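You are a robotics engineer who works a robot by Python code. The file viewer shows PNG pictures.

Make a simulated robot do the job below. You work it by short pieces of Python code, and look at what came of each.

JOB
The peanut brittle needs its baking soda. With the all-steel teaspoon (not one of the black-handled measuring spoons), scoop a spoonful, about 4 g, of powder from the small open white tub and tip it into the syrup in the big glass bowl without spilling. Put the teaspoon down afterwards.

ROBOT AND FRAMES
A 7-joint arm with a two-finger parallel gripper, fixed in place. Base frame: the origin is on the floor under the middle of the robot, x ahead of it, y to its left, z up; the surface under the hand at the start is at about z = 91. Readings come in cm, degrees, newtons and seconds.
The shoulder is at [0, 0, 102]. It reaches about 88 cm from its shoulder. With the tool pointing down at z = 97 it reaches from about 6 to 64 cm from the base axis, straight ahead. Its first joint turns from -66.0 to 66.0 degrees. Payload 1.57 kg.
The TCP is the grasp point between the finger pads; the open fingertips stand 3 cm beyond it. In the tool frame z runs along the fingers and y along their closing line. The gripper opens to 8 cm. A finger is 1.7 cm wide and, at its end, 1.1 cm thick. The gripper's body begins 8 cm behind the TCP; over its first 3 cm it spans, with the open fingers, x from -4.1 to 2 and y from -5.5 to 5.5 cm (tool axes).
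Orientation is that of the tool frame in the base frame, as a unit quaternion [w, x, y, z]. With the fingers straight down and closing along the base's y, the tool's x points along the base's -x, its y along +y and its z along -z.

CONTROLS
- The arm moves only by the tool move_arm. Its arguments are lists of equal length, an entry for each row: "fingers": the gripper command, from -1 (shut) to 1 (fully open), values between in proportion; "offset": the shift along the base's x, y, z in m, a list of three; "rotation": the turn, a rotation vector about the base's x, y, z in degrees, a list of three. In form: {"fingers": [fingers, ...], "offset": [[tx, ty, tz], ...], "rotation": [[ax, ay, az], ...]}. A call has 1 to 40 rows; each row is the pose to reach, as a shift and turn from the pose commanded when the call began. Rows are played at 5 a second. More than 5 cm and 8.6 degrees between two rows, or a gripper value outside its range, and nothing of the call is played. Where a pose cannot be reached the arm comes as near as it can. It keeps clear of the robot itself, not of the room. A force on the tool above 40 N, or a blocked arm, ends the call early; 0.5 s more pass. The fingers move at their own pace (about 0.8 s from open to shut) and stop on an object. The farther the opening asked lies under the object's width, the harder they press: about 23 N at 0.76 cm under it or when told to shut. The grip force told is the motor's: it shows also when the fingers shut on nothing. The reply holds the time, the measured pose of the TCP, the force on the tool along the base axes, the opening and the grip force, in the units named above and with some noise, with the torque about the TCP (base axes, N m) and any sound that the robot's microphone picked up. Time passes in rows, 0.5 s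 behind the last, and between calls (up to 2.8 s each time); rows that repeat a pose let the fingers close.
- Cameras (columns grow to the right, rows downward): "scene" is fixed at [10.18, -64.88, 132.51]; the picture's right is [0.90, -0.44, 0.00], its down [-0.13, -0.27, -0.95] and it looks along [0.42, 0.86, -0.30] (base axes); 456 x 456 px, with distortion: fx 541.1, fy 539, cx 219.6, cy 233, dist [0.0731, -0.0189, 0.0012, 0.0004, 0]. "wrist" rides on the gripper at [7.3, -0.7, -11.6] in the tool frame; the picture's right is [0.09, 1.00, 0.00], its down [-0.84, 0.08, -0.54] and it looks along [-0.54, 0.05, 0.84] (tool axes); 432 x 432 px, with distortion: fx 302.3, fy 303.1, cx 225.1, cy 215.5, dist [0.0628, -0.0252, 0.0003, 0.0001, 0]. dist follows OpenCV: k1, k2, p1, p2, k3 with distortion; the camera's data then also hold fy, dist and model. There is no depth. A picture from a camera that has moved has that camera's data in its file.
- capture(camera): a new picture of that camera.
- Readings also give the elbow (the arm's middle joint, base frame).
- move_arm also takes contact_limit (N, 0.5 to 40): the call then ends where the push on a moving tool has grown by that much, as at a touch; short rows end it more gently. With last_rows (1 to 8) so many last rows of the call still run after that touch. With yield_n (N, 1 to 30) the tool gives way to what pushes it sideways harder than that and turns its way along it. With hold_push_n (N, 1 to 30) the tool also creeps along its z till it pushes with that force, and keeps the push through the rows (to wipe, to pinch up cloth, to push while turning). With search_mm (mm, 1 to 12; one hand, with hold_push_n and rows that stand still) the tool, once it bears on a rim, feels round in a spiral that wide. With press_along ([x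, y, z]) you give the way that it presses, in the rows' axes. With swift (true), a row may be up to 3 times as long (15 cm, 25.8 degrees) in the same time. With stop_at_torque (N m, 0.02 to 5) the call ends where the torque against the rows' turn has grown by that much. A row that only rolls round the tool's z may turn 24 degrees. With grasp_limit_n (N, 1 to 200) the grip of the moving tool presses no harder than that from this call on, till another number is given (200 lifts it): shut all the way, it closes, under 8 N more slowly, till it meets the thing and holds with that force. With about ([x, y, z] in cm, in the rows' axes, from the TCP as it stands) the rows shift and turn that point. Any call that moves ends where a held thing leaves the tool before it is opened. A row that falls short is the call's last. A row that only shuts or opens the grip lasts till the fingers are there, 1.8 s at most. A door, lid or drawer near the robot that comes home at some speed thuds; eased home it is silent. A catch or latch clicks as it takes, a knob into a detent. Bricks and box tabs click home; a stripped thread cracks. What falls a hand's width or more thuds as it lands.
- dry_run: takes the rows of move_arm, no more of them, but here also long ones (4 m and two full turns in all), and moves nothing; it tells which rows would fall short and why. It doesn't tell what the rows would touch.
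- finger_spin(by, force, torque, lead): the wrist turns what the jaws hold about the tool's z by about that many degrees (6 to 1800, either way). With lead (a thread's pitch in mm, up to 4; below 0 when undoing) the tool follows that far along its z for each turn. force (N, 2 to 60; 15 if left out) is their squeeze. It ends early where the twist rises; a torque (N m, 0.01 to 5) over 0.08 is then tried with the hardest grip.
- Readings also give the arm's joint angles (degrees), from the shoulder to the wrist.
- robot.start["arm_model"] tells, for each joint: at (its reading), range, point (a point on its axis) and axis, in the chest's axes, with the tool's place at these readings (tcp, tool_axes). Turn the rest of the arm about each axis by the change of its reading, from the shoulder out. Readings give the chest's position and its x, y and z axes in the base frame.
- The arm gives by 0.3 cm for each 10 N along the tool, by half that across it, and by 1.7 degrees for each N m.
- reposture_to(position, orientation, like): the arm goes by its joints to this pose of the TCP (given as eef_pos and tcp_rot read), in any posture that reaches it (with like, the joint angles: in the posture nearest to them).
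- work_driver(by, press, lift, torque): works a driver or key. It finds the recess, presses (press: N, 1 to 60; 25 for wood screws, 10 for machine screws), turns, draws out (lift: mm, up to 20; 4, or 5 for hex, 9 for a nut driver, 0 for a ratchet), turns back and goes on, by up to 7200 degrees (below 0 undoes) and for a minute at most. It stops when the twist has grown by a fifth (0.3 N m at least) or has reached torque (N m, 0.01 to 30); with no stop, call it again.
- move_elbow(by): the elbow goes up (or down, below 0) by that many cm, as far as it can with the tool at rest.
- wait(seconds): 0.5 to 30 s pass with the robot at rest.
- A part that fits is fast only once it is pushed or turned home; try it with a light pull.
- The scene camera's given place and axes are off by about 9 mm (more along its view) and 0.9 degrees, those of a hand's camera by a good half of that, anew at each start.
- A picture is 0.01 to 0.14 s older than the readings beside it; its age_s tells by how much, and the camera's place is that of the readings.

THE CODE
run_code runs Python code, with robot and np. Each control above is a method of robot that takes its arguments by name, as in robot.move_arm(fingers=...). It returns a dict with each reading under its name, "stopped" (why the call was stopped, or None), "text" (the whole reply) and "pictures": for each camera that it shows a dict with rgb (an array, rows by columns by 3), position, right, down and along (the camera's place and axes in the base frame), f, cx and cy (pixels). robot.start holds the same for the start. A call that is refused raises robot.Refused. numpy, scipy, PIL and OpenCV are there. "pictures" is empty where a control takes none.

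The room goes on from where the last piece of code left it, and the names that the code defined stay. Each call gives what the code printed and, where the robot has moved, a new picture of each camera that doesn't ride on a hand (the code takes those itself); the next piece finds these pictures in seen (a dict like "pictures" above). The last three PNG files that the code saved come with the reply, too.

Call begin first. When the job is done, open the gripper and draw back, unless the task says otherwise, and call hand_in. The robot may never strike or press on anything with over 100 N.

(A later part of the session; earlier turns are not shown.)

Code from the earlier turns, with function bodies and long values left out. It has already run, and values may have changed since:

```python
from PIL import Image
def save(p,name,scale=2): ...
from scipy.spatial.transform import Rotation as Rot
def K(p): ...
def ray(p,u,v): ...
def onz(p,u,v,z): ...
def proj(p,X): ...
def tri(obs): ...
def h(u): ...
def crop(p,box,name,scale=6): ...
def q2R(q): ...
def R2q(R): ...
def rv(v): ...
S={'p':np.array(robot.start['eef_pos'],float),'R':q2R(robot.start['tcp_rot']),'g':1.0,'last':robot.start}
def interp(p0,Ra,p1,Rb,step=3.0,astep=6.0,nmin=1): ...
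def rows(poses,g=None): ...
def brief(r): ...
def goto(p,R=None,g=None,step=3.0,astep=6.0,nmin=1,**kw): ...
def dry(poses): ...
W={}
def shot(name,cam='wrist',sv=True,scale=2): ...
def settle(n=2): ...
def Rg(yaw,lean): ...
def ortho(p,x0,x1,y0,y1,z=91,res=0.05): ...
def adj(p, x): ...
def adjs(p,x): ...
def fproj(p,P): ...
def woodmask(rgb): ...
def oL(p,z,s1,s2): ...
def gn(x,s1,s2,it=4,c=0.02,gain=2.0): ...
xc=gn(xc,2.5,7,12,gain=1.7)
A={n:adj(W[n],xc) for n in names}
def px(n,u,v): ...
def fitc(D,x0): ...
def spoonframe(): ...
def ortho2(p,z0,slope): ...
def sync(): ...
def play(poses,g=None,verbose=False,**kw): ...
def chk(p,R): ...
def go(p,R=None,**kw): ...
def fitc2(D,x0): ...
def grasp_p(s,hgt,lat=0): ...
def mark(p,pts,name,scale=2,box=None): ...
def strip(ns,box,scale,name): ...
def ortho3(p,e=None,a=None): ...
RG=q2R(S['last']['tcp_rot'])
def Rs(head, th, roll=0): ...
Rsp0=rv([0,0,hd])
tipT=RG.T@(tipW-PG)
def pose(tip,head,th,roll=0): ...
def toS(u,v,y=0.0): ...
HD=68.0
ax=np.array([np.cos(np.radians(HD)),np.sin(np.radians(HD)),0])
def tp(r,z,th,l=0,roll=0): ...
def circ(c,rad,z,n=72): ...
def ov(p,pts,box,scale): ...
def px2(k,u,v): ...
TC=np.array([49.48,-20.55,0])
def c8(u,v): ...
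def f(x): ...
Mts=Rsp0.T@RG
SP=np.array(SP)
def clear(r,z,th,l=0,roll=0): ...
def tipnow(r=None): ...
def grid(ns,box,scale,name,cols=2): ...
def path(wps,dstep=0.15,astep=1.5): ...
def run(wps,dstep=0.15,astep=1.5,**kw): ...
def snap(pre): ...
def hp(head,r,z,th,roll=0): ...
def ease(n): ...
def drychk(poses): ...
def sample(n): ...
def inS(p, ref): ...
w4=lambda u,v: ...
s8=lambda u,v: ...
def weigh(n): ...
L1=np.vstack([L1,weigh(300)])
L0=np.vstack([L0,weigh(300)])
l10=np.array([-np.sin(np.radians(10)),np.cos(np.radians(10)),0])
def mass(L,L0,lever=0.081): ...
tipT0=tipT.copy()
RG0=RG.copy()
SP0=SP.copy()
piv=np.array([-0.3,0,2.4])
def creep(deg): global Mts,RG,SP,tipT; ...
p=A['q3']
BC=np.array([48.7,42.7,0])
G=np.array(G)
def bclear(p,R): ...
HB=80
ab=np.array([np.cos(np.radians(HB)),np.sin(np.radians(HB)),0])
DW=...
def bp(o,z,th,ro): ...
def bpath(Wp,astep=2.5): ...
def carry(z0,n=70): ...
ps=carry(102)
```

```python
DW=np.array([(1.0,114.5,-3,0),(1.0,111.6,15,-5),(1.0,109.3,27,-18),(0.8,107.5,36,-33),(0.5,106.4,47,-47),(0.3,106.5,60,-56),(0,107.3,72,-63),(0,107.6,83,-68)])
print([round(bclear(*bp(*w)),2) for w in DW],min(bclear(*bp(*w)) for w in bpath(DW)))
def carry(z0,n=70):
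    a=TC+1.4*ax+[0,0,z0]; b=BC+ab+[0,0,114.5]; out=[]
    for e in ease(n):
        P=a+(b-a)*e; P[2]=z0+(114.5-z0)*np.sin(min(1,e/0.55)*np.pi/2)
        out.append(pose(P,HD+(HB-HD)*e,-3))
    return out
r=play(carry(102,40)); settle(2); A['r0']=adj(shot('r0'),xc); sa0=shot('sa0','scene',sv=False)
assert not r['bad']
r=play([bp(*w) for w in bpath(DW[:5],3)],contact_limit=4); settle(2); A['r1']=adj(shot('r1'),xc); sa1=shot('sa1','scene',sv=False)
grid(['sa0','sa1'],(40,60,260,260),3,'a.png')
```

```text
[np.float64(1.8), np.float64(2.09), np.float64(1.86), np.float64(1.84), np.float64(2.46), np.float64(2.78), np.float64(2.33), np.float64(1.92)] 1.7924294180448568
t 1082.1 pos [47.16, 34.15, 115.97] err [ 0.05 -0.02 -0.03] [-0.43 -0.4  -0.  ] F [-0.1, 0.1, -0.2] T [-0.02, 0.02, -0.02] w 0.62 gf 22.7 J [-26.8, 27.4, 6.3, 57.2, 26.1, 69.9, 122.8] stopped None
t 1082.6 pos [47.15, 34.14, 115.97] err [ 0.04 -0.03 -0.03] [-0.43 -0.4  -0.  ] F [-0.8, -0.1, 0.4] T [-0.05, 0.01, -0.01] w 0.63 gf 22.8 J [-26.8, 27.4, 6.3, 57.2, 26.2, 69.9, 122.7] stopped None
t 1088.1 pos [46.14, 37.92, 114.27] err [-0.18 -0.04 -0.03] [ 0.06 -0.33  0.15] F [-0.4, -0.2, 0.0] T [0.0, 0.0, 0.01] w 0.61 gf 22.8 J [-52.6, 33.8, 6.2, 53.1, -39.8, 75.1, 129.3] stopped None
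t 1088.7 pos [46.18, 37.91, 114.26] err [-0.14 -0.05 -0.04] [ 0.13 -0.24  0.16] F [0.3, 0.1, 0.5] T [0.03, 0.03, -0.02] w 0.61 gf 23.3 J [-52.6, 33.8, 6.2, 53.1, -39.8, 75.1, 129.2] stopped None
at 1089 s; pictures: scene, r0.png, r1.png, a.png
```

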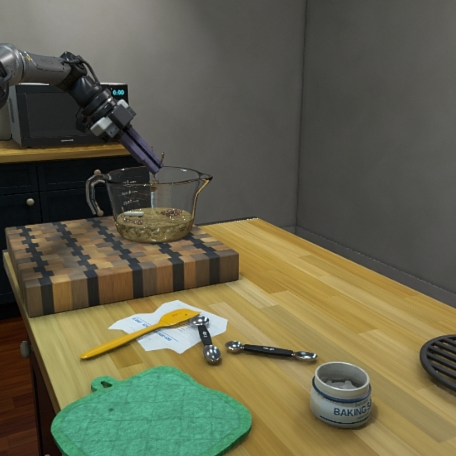

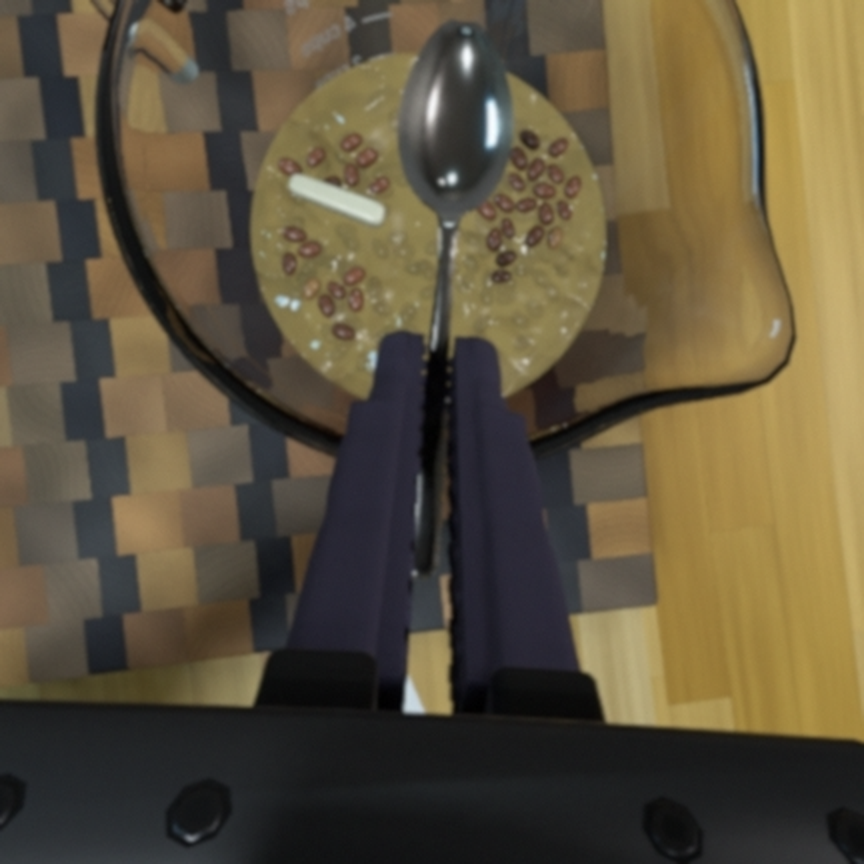

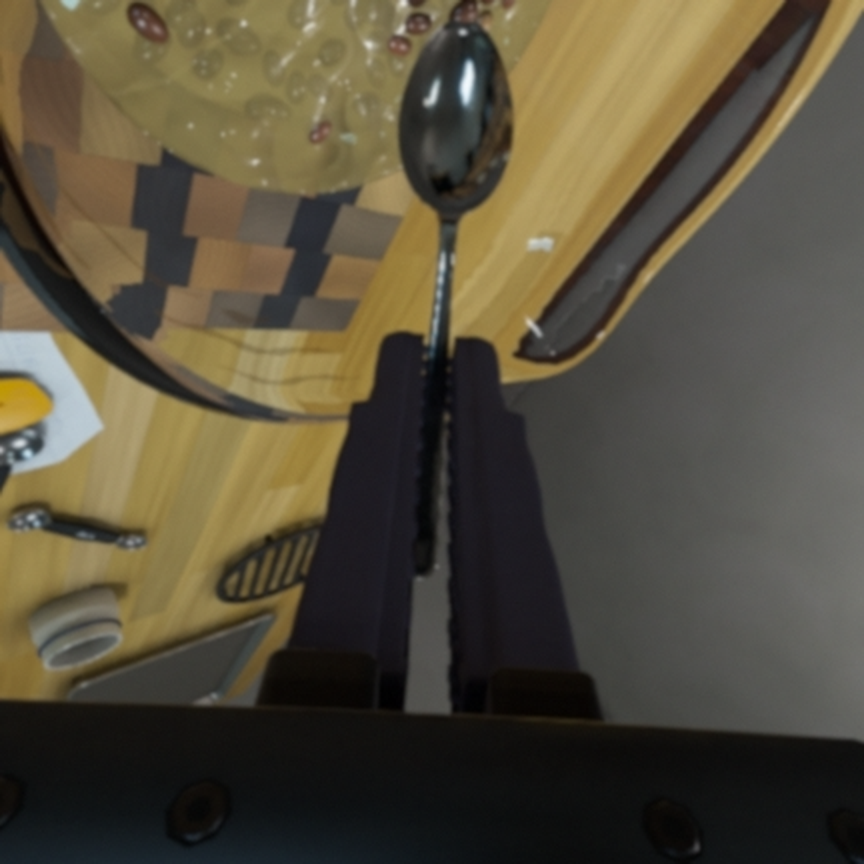

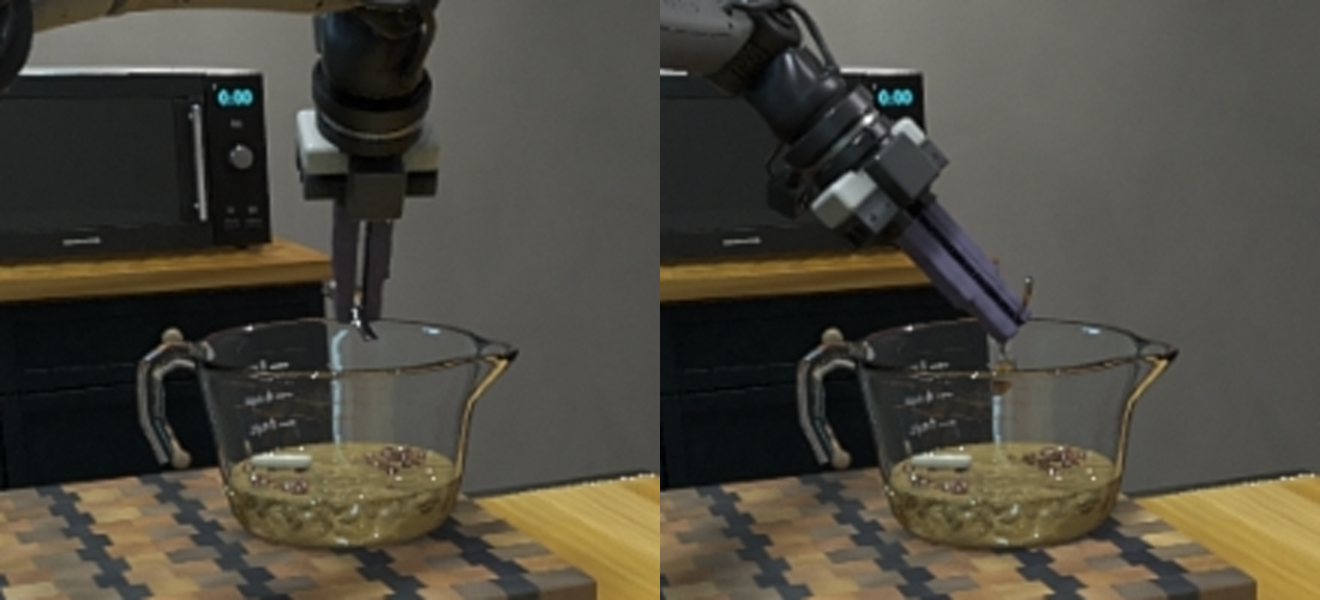

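```python
ps=[bp(*w) for w in bpath(DW[4:],3)]
assert drychk(ps)
r=play(ps,contact_limit=4); settle(2); sa2=shot('sa2','scene',sv=False); A['r2']=adj(shot('r2'),xc)
crop(sa2,(0,60,260,260),'a.png',4)
if not r['bad']:
    r=play([bp(*w) for w in bpath(DW[::-1],5)])
```

```text
t 1092.4 pos [46.64, 42.58, 117.16] err [-0.11  0.04 -0.03] [-0.16  0.06  0.16] F [-0.6, -0.5, 0.2] T [0.0, 0.02, -0.02] w 0.61 gf 23.0 J [-59.6, 52.3, -2.1, 33.9, -58.2, 90.3, 92.0] stopped None
t 1092.9 pos [46.66, 42.55, 117.19] err [-0.09  0.01 -0.  ] [-0.11 -0.    0.03] F [0.1, 0.6, -0.3] T [-0.01, 0.01, -0.01] w 0.61 gf 22.8 J [-59.6, 52.2, -2.0, 33.9, -58.2, 90.2, 92.1] stopped None
t 1098.8 pos [47.23, 34.07, 116.01] err [ 0.12 -0.1   0.01] [-0.14 -0.06  0.19] F [-0.7, 0.4, 0.0] T [0.01, -0.01, 0.01] w 0.61 gf 23.2 J [-26.7, 26.7, 7.8, 56.2, 26.5, 70.2, 122.6] stopped None
at 1099 s; pictures: scene, r2.png, a.png
```

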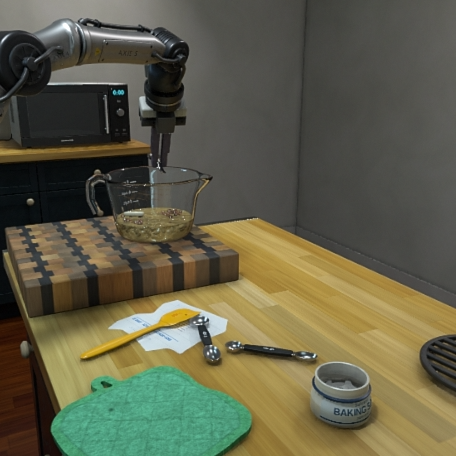

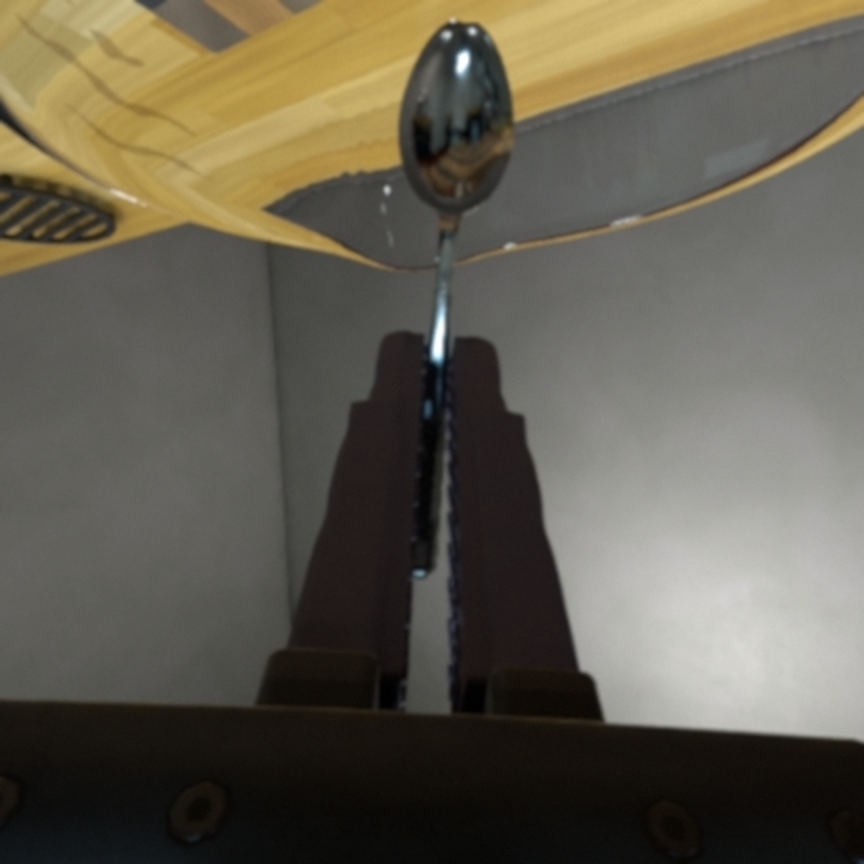

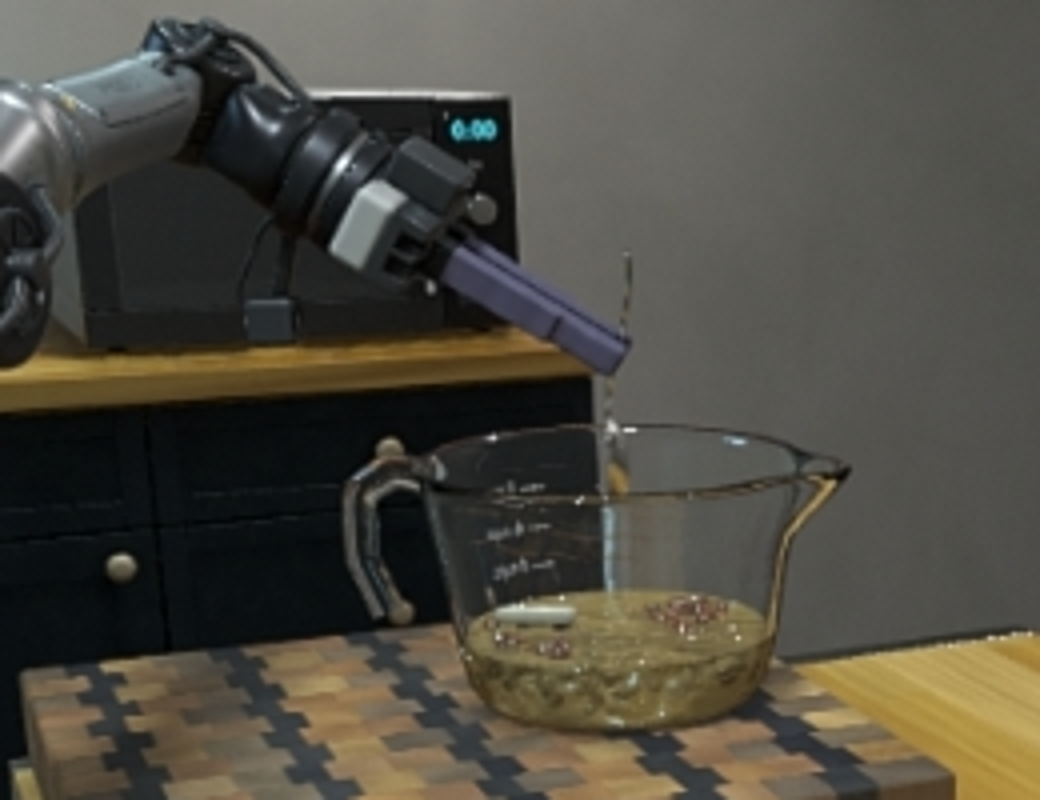

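```python
ps=carry(102,36)[::-1][1:]+[tp(1.4,102,-3)]
assert drychk(ps); r=play(ps)
r=go(*tp(1.0,101,0,l=3.6),step=1); settle(2); A['u0']=adj(shot('u0',sv=False),xc)
r=go(*tp(1.5,99,25),step=1,astep=4); settle(2); A['u1']=adj(shot('u1',sv=False),xc)
P=circ(TC,3.12,96.0)
Image.fromarray(np.hstack([ov(A['u0'],P,(190,0,350,170),4),ov(A['u1'],P,(150,0,310,170),4)])).save('o.png')
p=A['u1']; print((fproj(p,p['tcp']+p['R']@tipT)[0]-[150,0])*4)
```

```text
t 1106.3 pos [46.47, -28.14, 103.44] err [ 0.17  0.05 -0.06] [-0.43 -0.2   0.28] F [-0.9, 1.0, 0.1] T [0.01, 0.01, 0.0] w 0.61 gf 22.6 J [43.1, 39.7, 11.2, 51.6, 30.1, 89.4, 66.1] stopped None
t 1107.4 pos [42.75, -27.03, 102.93] err [-0.1   0.1  -0.07] [-0.07 -0.22  0.26] F [-1.0, -0.5, -0.8] T [0.01, -0.02, 0.01] w 0.61 gf 22.9 J [43.9, 30.8, 15.7, 61.6, 27.7, 83.6, 62.9] stopped None
t 1107.9 pos [42.78, -27.04, 102.95] err [-0.07  0.09 -0.05] [-0.07 -0.22  0.26] F [0.5, 0.1, -1.1] T [0.0, 0.02, 0.02] w 0.61 gf 23.0 J [43.9, 30.9, 15.6, 61.5, 27.7, 83.7, 62.9] stopped None
t 1109.7 pos [47.14, -26.39, 104.86] err [ 0.11  0.01 -0.  ] [-0.12  0.13  0.31] F [0.0, 0.3, -0.8] T [0.03, -0.01, 0.01] w 0.61 gf 23.1 J [31.1, 32.4, 11.6, 55.7, 4.5, 80.3, 80.7] stopped None
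t 1110.2 pos [47.15, -26.38, 104.87] err [0.12 0.02 0.01] [ 0.01 -0.07  0.31] F [-0.6, 0.1, 0.2] T [0.01, -0.01, -0.02] w 0.61 gf 23.4 J [31.1, 32.4, 11.6, 55.7, 4.5, 80.3, 80.6] stopped None
[315.16  49.71]
at 1110 s; pictures: scene, o.png
```

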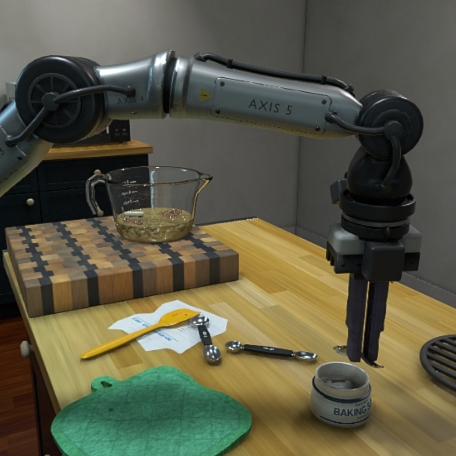

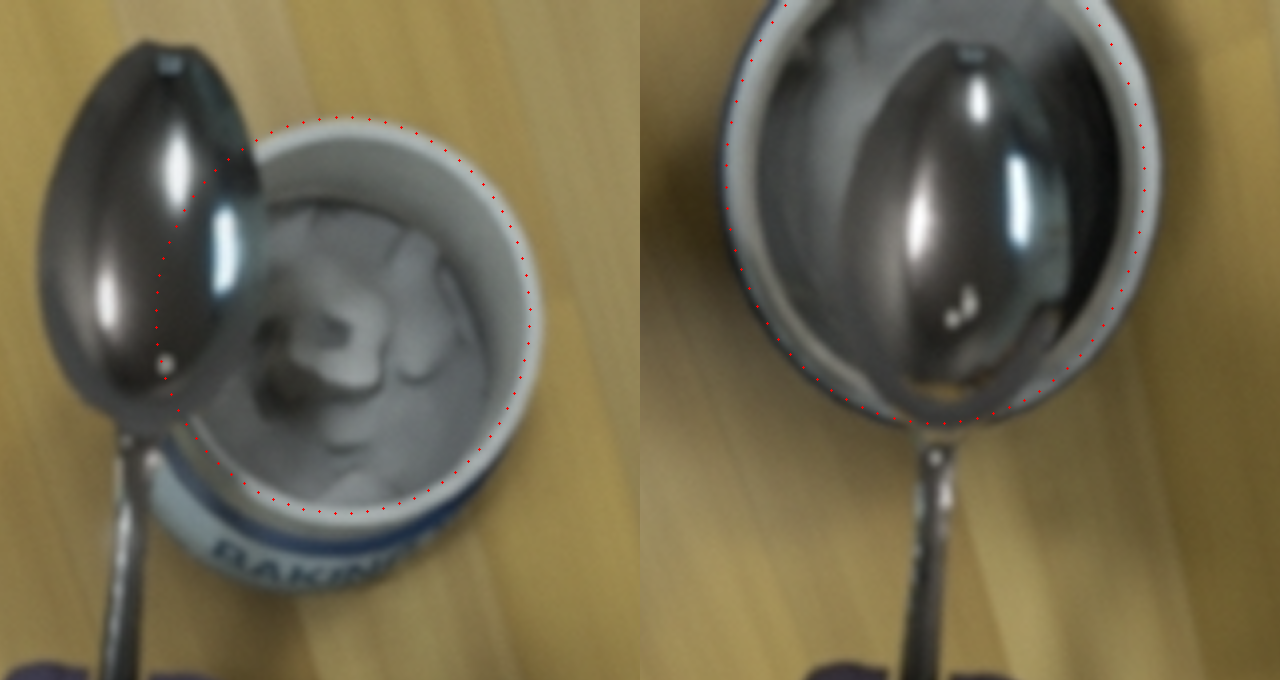

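```python
creep(2.1)
r=go(*tp(-0.6,97.2,70),step=1,astep=4)
ns=[]
r=run([(-0.6,97.2,70),(-0.6,94.2,70)],dstep=0.4)
r=run([(-0.6,94.2,70),(-0.6,91.75,70)],dstep=0.15,contact_limit=3); snap('v')
assert not r['bad']
r=run([(-0.6,91.75,70),(0.3,91.75,60),(1.3,91.78,51),(2.4,91.88,44.5)]); snap('v')
r=run([(2.4,91.88,44.5),(2.45,92.3,40),(2.45,92.8,35.5),(2.45,93.3,31),(2.45,93.8,26)],dstep=0.12); snap('v')
r=run([(2.45,93.8,26),(2.4,94.3,21),(2.35,94.8,16.5),(2.2,95.4,11),(2.1,96.0,6)],dstep=0.12); snap('v')
grid(ns,(150,0,305,130),4,'o.png')
```

```text
t 1113.0 pos [48.67, -22.45, 106.93] err [ 0.01 -0.09  0.05] [-0.43 -0.19  0.5 ] F [1.0, 0.4, -0.8] T [0.01, -0.03, -0.02] w 0.61 gf 23.6 J [9.2, 33.2, 14.0, 57.3, -40.5, 86.3, 109.7] stopped None
min clearance 0.67 lowest 94.17 8
t 1115.0 pos [48.78, -22.36, 103.82] err [ 0.12 -0.   -0.06] [-0.43 -0.19  0.5 ] F [-0.1, 0.1, 0.3] T [0.01, 0.01, -0.02] w 0.61 gf 23.5 J [9.2, 33.0, 16.5, 59.7, -40.8, 82.6, 112.8] stopped None
tip [-0.61 -0.16 94.14] [0.09, -0.47, -0.36]
min clearance 0.47 lowest 91.72 17
t 1119.0 pos [48.4, -22.3, 101.34] err [-0.26  0.06 -0.09] [-0.32 -0.16  0.41] F [0.7, 0.1, 0.1] T [-0.01, -0.04, -0.01] w 0.61 gf 23.1 J [9.1, 35.6, 13.0, 65.1, -41.2, 79.2, 115.9] stopped None
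tip [-0.68  0.23 91.66] [0.5, 0.68, 0.3]
min clearance 0.51 lowest 91.7 22
t 1123.9 pos [48.29, -23.21, 99.88] err [ 0.02  0.1  -0.14] [-0.15 -0.41  0.31] F [-0.7, -0.7, -0.4] T [-0.03, 0.02, 0.01] w 0.61 gf 23.6 J [19.4, 32.4, 12.1, 66.1, -16.7, 69.7, 98.9] stopped None
tip [ 2.51 -0.01 91.75] [0.27, -0.28, -0.1]
min clearance 0.32 lowest 91.89 19
t 1128.2 pos [47.43, -25.25, 99.73] err [-0.    0.15 -0.07] [-0.35 -0.18  0.3 ] F [0.0, -0.1, -1.2] T [-0.02, 0.01, -0.02] w 0.61 gf 23.0 J [29.3, 33.3, 11.2, 64.6, 3.0, 70.3, 82.2] stopped None
tip [ 2.57  0.07 93.7 ] [-0.19, 0.18, -0.41]
min clearance 0.3 lowest 93.63 22
t 1133.1 pos [46.69, -27.17, 99.09] err [-0.02  0.03  0.09] [-0.38 -0.38  0.15] F [-0.1, -0.4, -0.3] T [-0.01, 0.0, 0.0] w 0.61 gf 23.2 J [39.1, 38.3, 10.7, 60.7, 22.7, 77.4, 67.1] stopped None
tip [ 2.11  0.02 96.06] [0.23, -0.41, -0.28]
at 1133 s; pictures: scene, o.png
```

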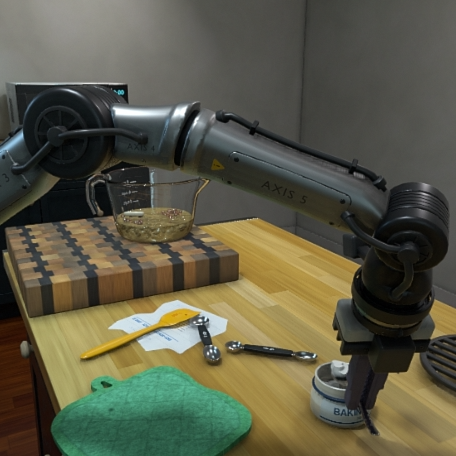

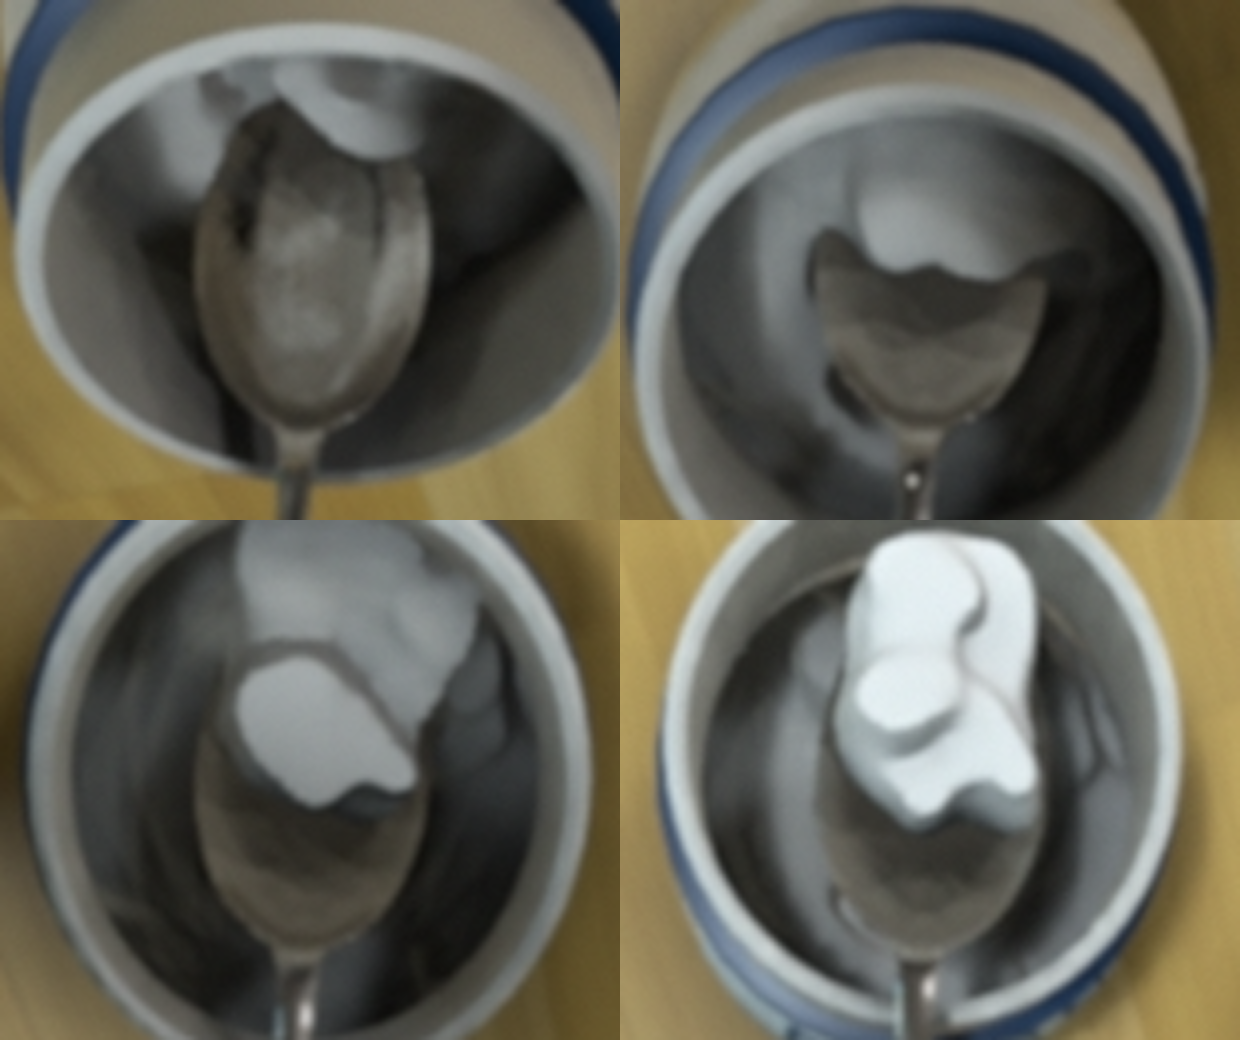

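```python
r=run([(2.1,96.0,6),(2.0,96.8,0),(1.4,97.8,-3)],dstep=0.12)
ps=[hp(68+(10-68)*e,1.4,97.8,-3) for e in ease(36)]
assert drychk(ps); play(ps); settle(2)
s5=shot('s5','scene',sv=False); A['k3']=adj(shot('k3',sv=False),xc)
grid(['k0','k3'],(150,0,305,130),4,'o.png')
grid(['s3','s5'],(300,325,380,400),8,'a.png')
```

```text
min clearance 0.6 lowest 95.38 17
t 1137.0 pos [46.3, -28.16, 99.24] err [-0.01  0.02 -0.07] [-0.27 -0.23  0.29] F [-0.2, -0.3, -0.6] T [0.0, 0.0, 0.01] w 0.61 gf 22.8 J [43.1, 41.9, 9.9, 57.7, 30.2, 83.2, 62.6] stopped None
tip [ 1.41  0.06 97.71] [-0.27, -0.12, -0.42]
t 1144.3 pos [41.26, -21.85, 99.23] err [-0.07  0.05 -0.08] [-0.39  0.22  0.23] F [0.3, -0.3, -0.2] T [0.04, 0.03, 0.02] w 0.61 gf 23.1 J [38.3, 6.9, 23.6, 100.1, 43.1, 34.0, 99.2] stopped None
t 1144.8 pos [41.28, -21.84, 99.2] err [-0.05  0.06 -0.11] [-0.42  0.22  0.34] F [0.2, -0.1, 0.7] T [-0.01, 0.04, -0.02] w 0.61 gf 22.7 J [38.3, 7.0, 23.7, 100.1, 43.1, 34.1, 99.2] stopped None
at 1145 s; pictures: scene, o.png, a.png
```

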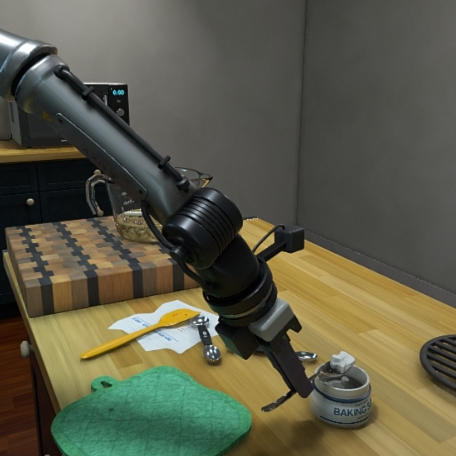

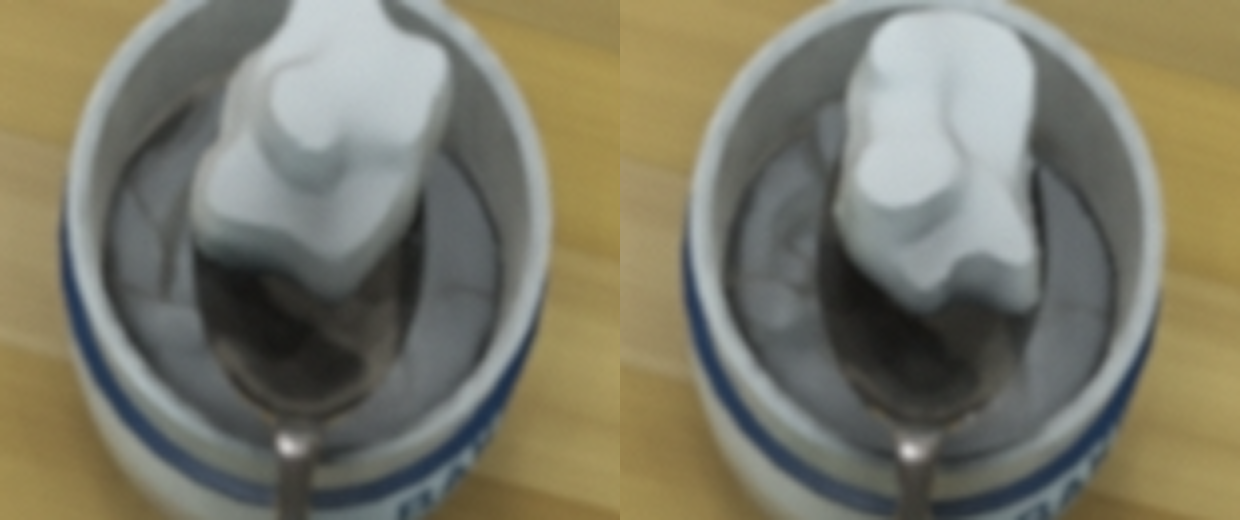

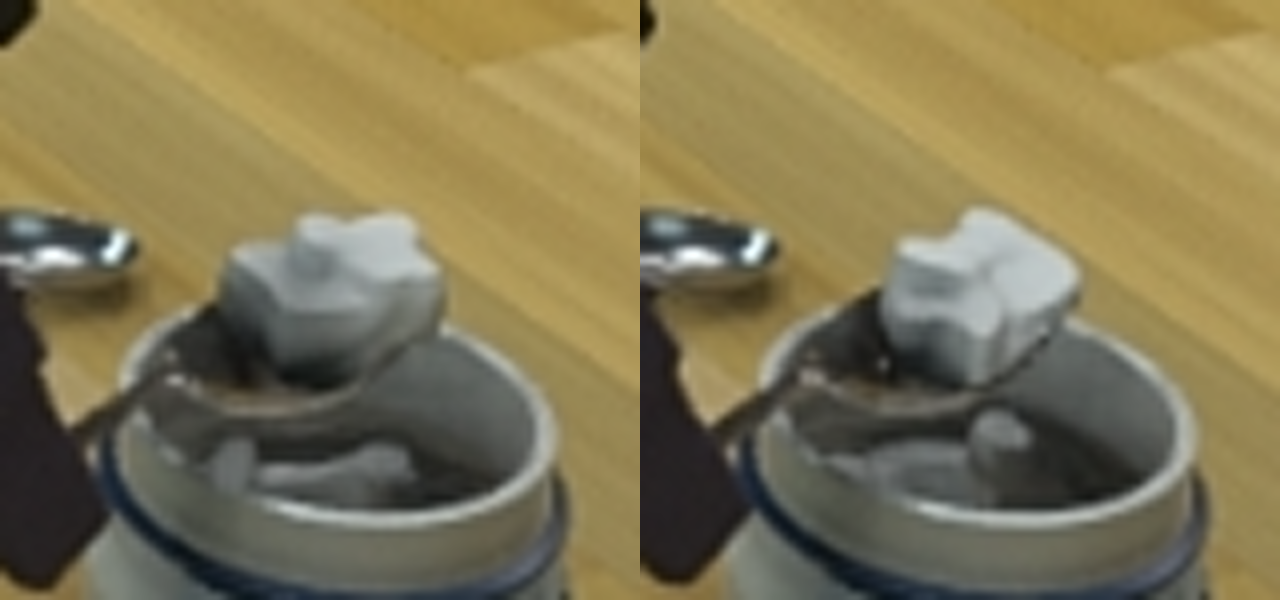

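```python
def smooth(p1,R1,n):
    p0=S['p'].copy();Ra=S['R'].copy(); w=Rot.from_matrix(R1@Ra.T).as_rotvec()
    return [(p0+(np.array(p1)-p0)*e,Rot.from_rotvec(w*e).as_matrix()@Ra) for e in ease(n)]
cur=2.1; creep(0); pT,RT=pose([66,-2,93.4],10,-3); creep(cur)
for tgt,R_,n in [(S['p']+[0,0,3],S['R'],12),(pT+[0,0,6],RT,40),(pT,RT,20)]:
    ps=smooth(tgt,R_,n); assert drychk(ps); r=play(ps); assert not r['bad']
settle(2)
A['k4']=adj(shot('k4',sv=False),xc)
grid(['k3','k4'],(150,0,305,130),4,'o.png')
np.set_printoptions(precision=4,suppress=True)
L2=weigh(300); print(L2.mean(0)); mass(L2,L0)
```

```text
t 1147.5 pos [41.27, -21.9, 102.31] err [-0.06  0.    0.  ] [-0.31  0.23  0.37] F [0.8, 0.5, 0.2] T [0.01, 0.02, -0.01] w 0.61 gf 22.9 J [38.3, 6.1, 20.3, 99.2, 38.5, 38.0, 104.8] stopped None
t 1155.6 pos [56.54, -3.62, 100.99] err [-0.01 -0.04  0.05] [-0.37  0.27  0.32] F [1.1, 0.4, 0.1] T [0.0, 0.03, -0.01] w 0.61 gf 23.3 J [6.4, 21.7, 12.8, 86.7, 14.1, 30.5, 154.0] stopped None
t 1159.8 pos [56.51, -3.63, 94.98] err [-0.04 -0.05  0.04] [-0.37  0.27  0.32] F [0.0, 0.0, -1.0] T [-0.02, 0.01, -0.01] w 0.61 gf 23.1 J [6.4, 24.1, 17.6, 88.8, 19.4, 21.7, 148.1] stopped None
t 1160.3 pos [56.51, -3.63, 94.97] err [-0.04 -0.05  0.03] [-0.37  0.27  0.32] F [-0.7, 0.4, -0.2] T [-0.04, 0.03, 0.01] w 0.61 gf 23.3 J [6.4, 24.1, 17.6, 88.8, 19.4, 21.8, 148.1] stopped None
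[1237.065    -0.0226    0.0031   -0.2667    0.0007    0.0095    0.0005
    0.5837]
force 2.07+-1.52 torque -0.94+-1.70 both 0.74+-1.13
at 1313 s; pictures: scene, o.png
```

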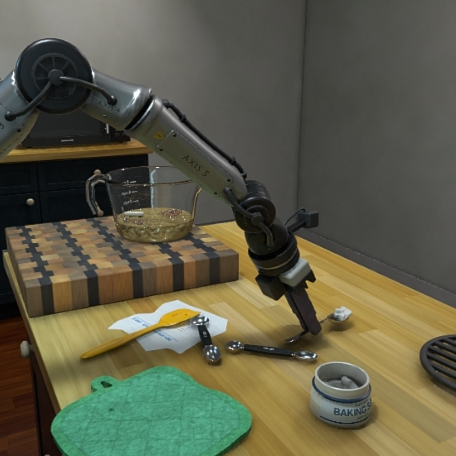

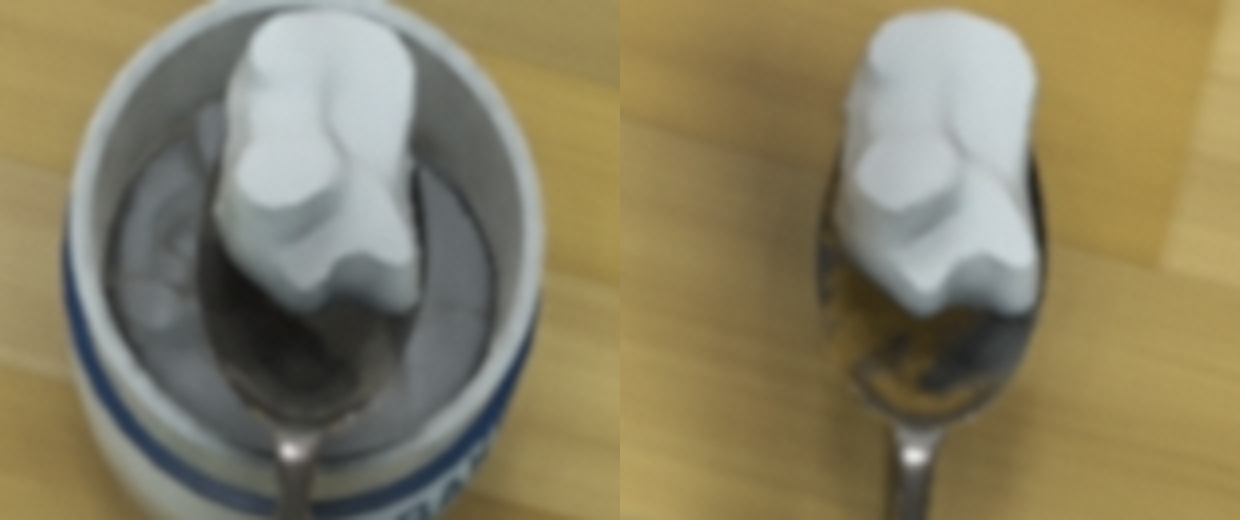

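```python
print(L2[::15,7],L2[-5:,7])
A['k5']=adj(shot('k5',sv=False),xc)
strip(['h6','q3','k4','k5'],(185,0,265,300),3.5,'o.png')
s6=shot('s6','scene',sv=False); crop(s6,(275,290,365,355),'a.png',10)
```

```text
[0.61 0.61 0.61 0.58 0.58 0.58 0.58 0.58 0.58 0.58 0.58 0.58 0.58 0.58
 0.58 0.58 0.58 0.58 0.58 0.58] [0.58 0.58 0.58 0.58 0.58]
at 1313 s; pictures: o.png, a.png
```

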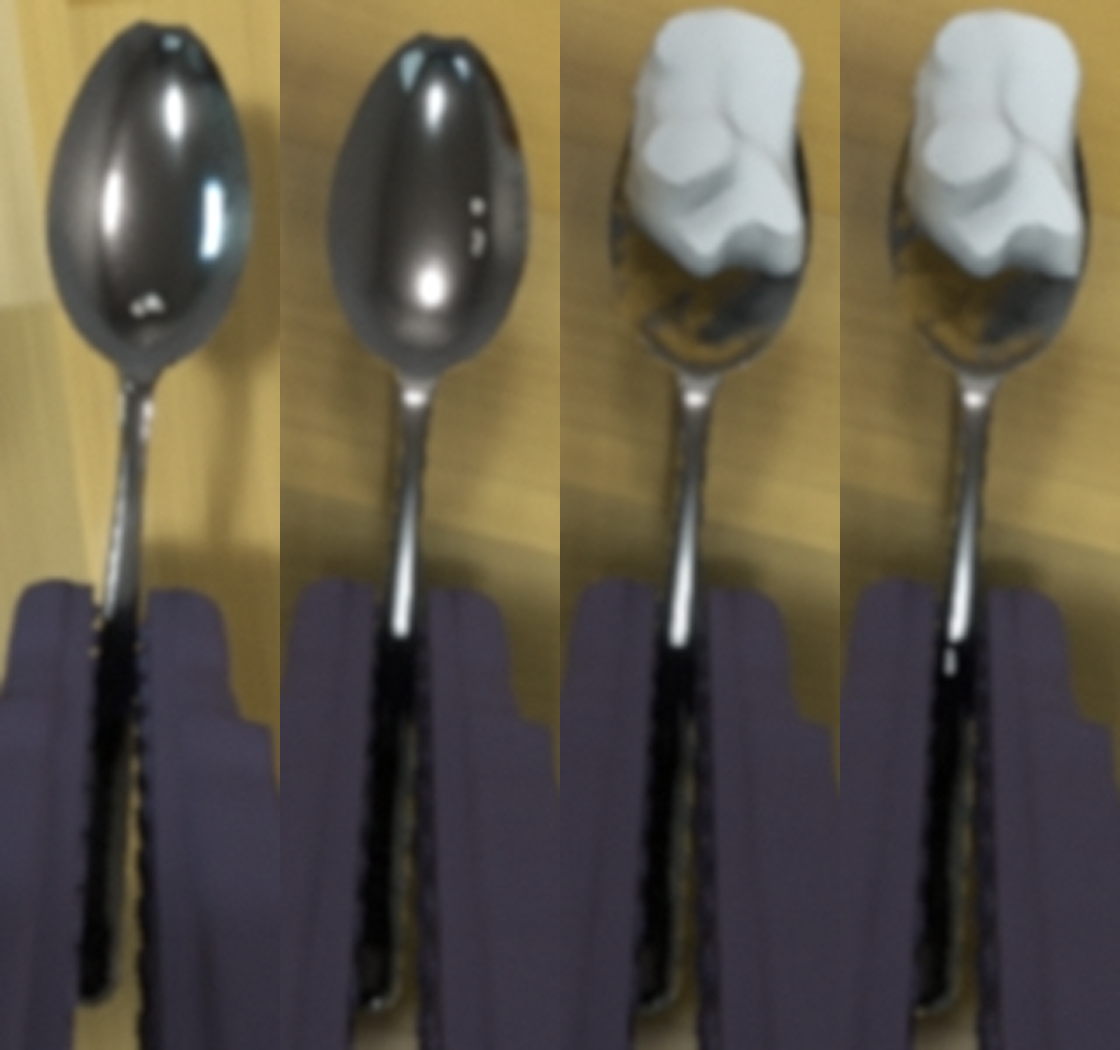

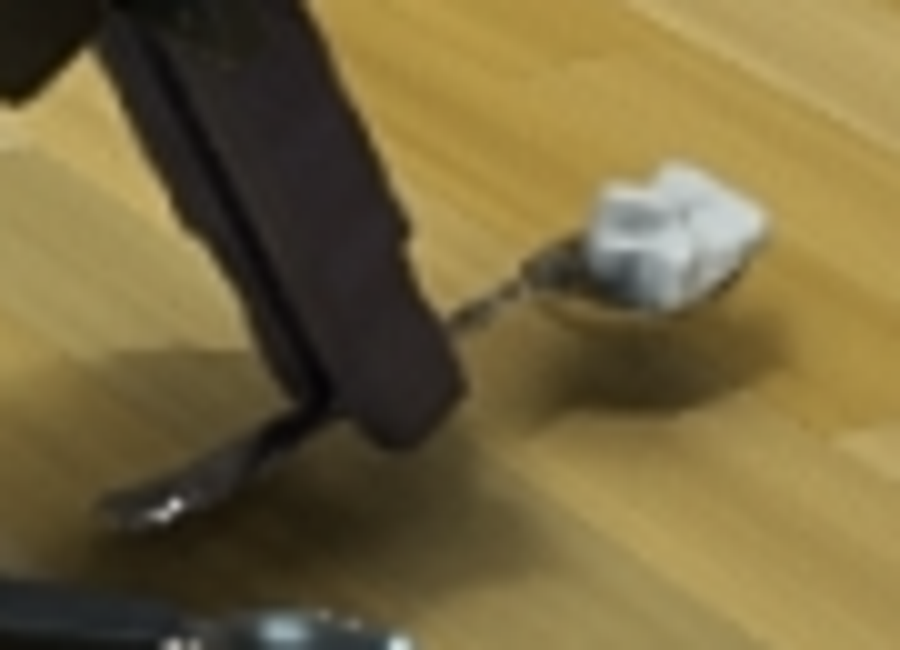

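```python
np.set_printoptions(precision=2,suppress=True)
creep(2.6)
ps=smooth(*pose([64,0,104],25,-3),30); assert drychk(ps); r=play(ps); assert not r['bad']
ps=smooth(*pose([56,12,114.5],60,-3),40); print(min(bclear(*x) for x in ps)); assert drychk(ps); r=play(ps); assert not r['bad']
ns=[]; snap('x')
ps=smooth(*bp(*DW[0]),40); print(min(bclear(*x) for x in ps)); assert drychk(ps); r=play(ps); assert not r['bad']
settle(2); snap('x'); save(W[ns[-1]],'a.png')
grid(['k5']+ns,(175,0,280,130),4,'o.png',cols=3)
```

```text
t 1319.7 pos [55.23, -3.98, 105.44] err [ 0.04  0.03 -0.06] [-0.39  0.43  0.12] F [0.2, -1.1, 0.1] T [-0.02, 0.0, 0.02] w 0.58 gf 23.5 J [11.0, 18.2, 12.7, 84.2, 27.1, 40.8, 127.9] stopped None
20.87591726699338
t 1327.8 pos [51.11, 3.59, 115.88] err [ 0.02 -0.07 -0.12] [-0.36 -0.23 -0.18] F [0.4, 0.1, -0.4] T [-0.01, -0.01, -0.01] w 0.58 gf 23.0 J [8.1, 18.7, 5.2, 72.9, 31.0, 71.4, 106.0] stopped None
1.800319267383384
t 1336.1 pos [47.13, 34.21, 115.87] err [ 0.02  0.04 -0.13] [-0.45 -0.42 -0.18] F [-0.1, 0.0, -1.5] T [0.01, -0.02, -0.01] w 0.58 gf 22.8 J [-26.9, 28.8, 2.5, 60.0, 26.2, 69.2, 122.8] stopped None
t 1336.6 pos [47.13, 34.2, 115.86] err [ 0.02  0.03 -0.14] [-0.45 -0.42 -0.18] F [0.1, 0.1, 0.1] T [-0.02, 0.02, -0.03] w 0.58 gf 22.7 J [-26.9, 28.8, 2.5, 60.0, 26.2, 69.2, 122.8] stopped None
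at 1337 s; pictures: scene, a.png, o.png
```

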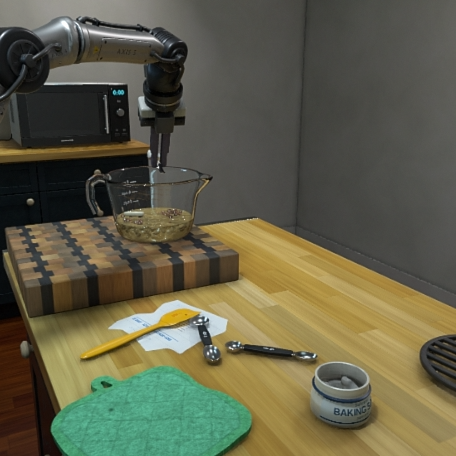

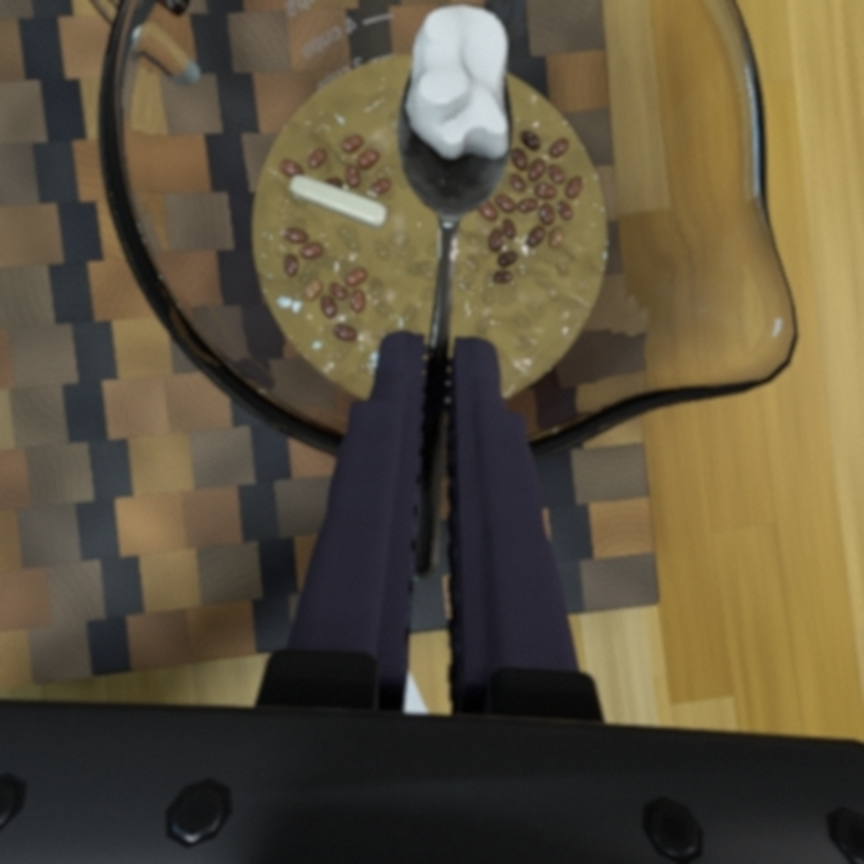

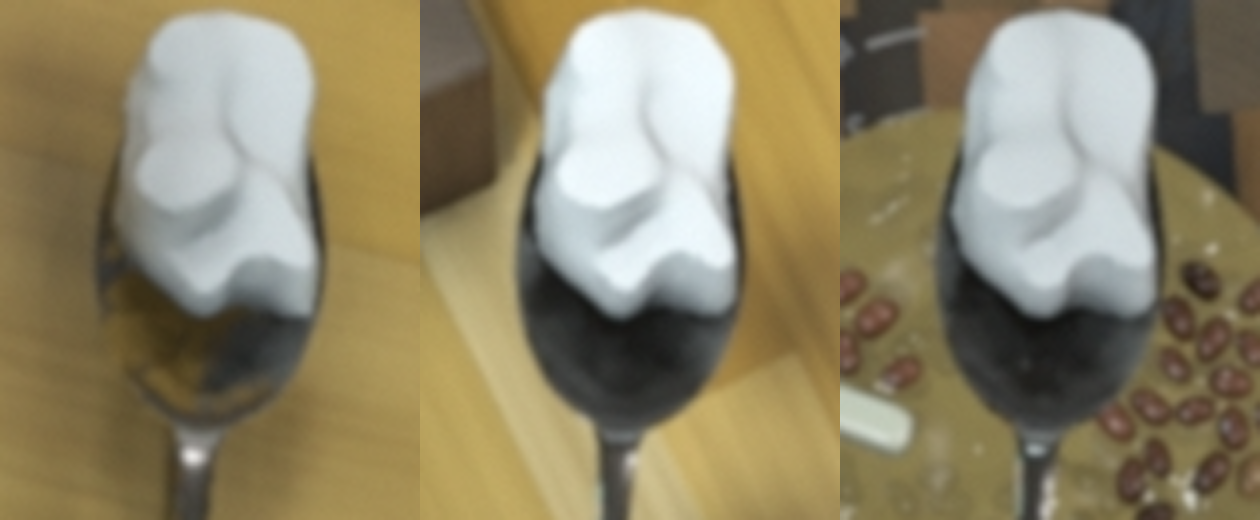

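```python
ns=[]; sn=[]
def both():
    snap('y'); n='sy%d'%len(sn); sn.append(n); shot(n,'scene',sv=False)
for i0,i1 in [(0,4),(3,6),(5,8)]:
    ps=[bp(*w) for w in bpath(DW[i0:i1],2.2)]; assert drychk(ps)
    r=play(ps); assert not r['bad']; settle(3); both()
grid(ns,(150,0,305,130),3,'o.png',cols=3)
grid(sn,(80,130,225,250),3,'a.png',cols=3)
```

```text
t 1342.1 pos [46.54, 37.04, 114.3] err [ 0.02  0.04 -0.16] [-0.07 -0.2  -0.05] F [-0.8, 0.1, -0.3] T [-0.04, 0.02, 0.0] w 0.58 gf 23.2 J [-47.7, 36.7, 0.4, 50.8, -25.9, 78.0, 132.6] stopped None
t 1342.8 pos [46.56, 37.02, 114.28] err [ 0.04  0.02 -0.18] [ 0.03 -0.11 -0.12] F [-0.3, 0.1, 0.5] T [0.0, -0.01, -0.01] w 0.58 gf 23.0 J [-47.7, 36.8, 0.4, 50.8, -25.8, 78.0, 132.6] stopped None
t 1346.6 pos [46.43, 39.52, 115.3] err [ 0.03  0.05 -0.03] [-0.21 -0.44  0.29] F [-0.3, 0.6, 0.0] T [-0.01, 0.02, 0.03] w 0.58 gf 23.2 J [-56.0, 40.1, 1.6, 50.4, -48.6, 80.1, 119.2] stopped None
t 1347.3 pos [46.44, 39.51, 115.28] err [ 0.04  0.04 -0.05] [-0.21 -0.44  0.29] F [-0.4, 0.4, 0.4] T [-0.02, 0.04, 0.01] w 0.58 gf 23.3 J [-55.9, 40.1, 1.6, 50.5, -48.5, 80.1, 119.3] stopped None
t 1350.3 pos [46.77, 42.57, 117.23] err [0.01 0.04 0.03] [-0.24 -0.29  0.28] F [0.0, 0.3, 0.3] T [-0.02, -0.02, 0.02] w 0.58 gf 23.3 J [-59.7, 52.7, -3.7, 35.6, -58.4, 89.9, 92.5] stopped None
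t 1350.9 pos [46.79, 42.53, 117.24] err [ 0.03 -0.    0.04] [-0.15 -0.21  0.18] F [0.2, 0.2, 0.9] T [-0.02, 0.02, 0.02] w 0.58 gf 23.0 J [-59.6, 52.7, -3.7, 35.7, -58.4, 89.9, 92.6] stopped None
at 1351 s; pictures: scene, o.png, a.png
```

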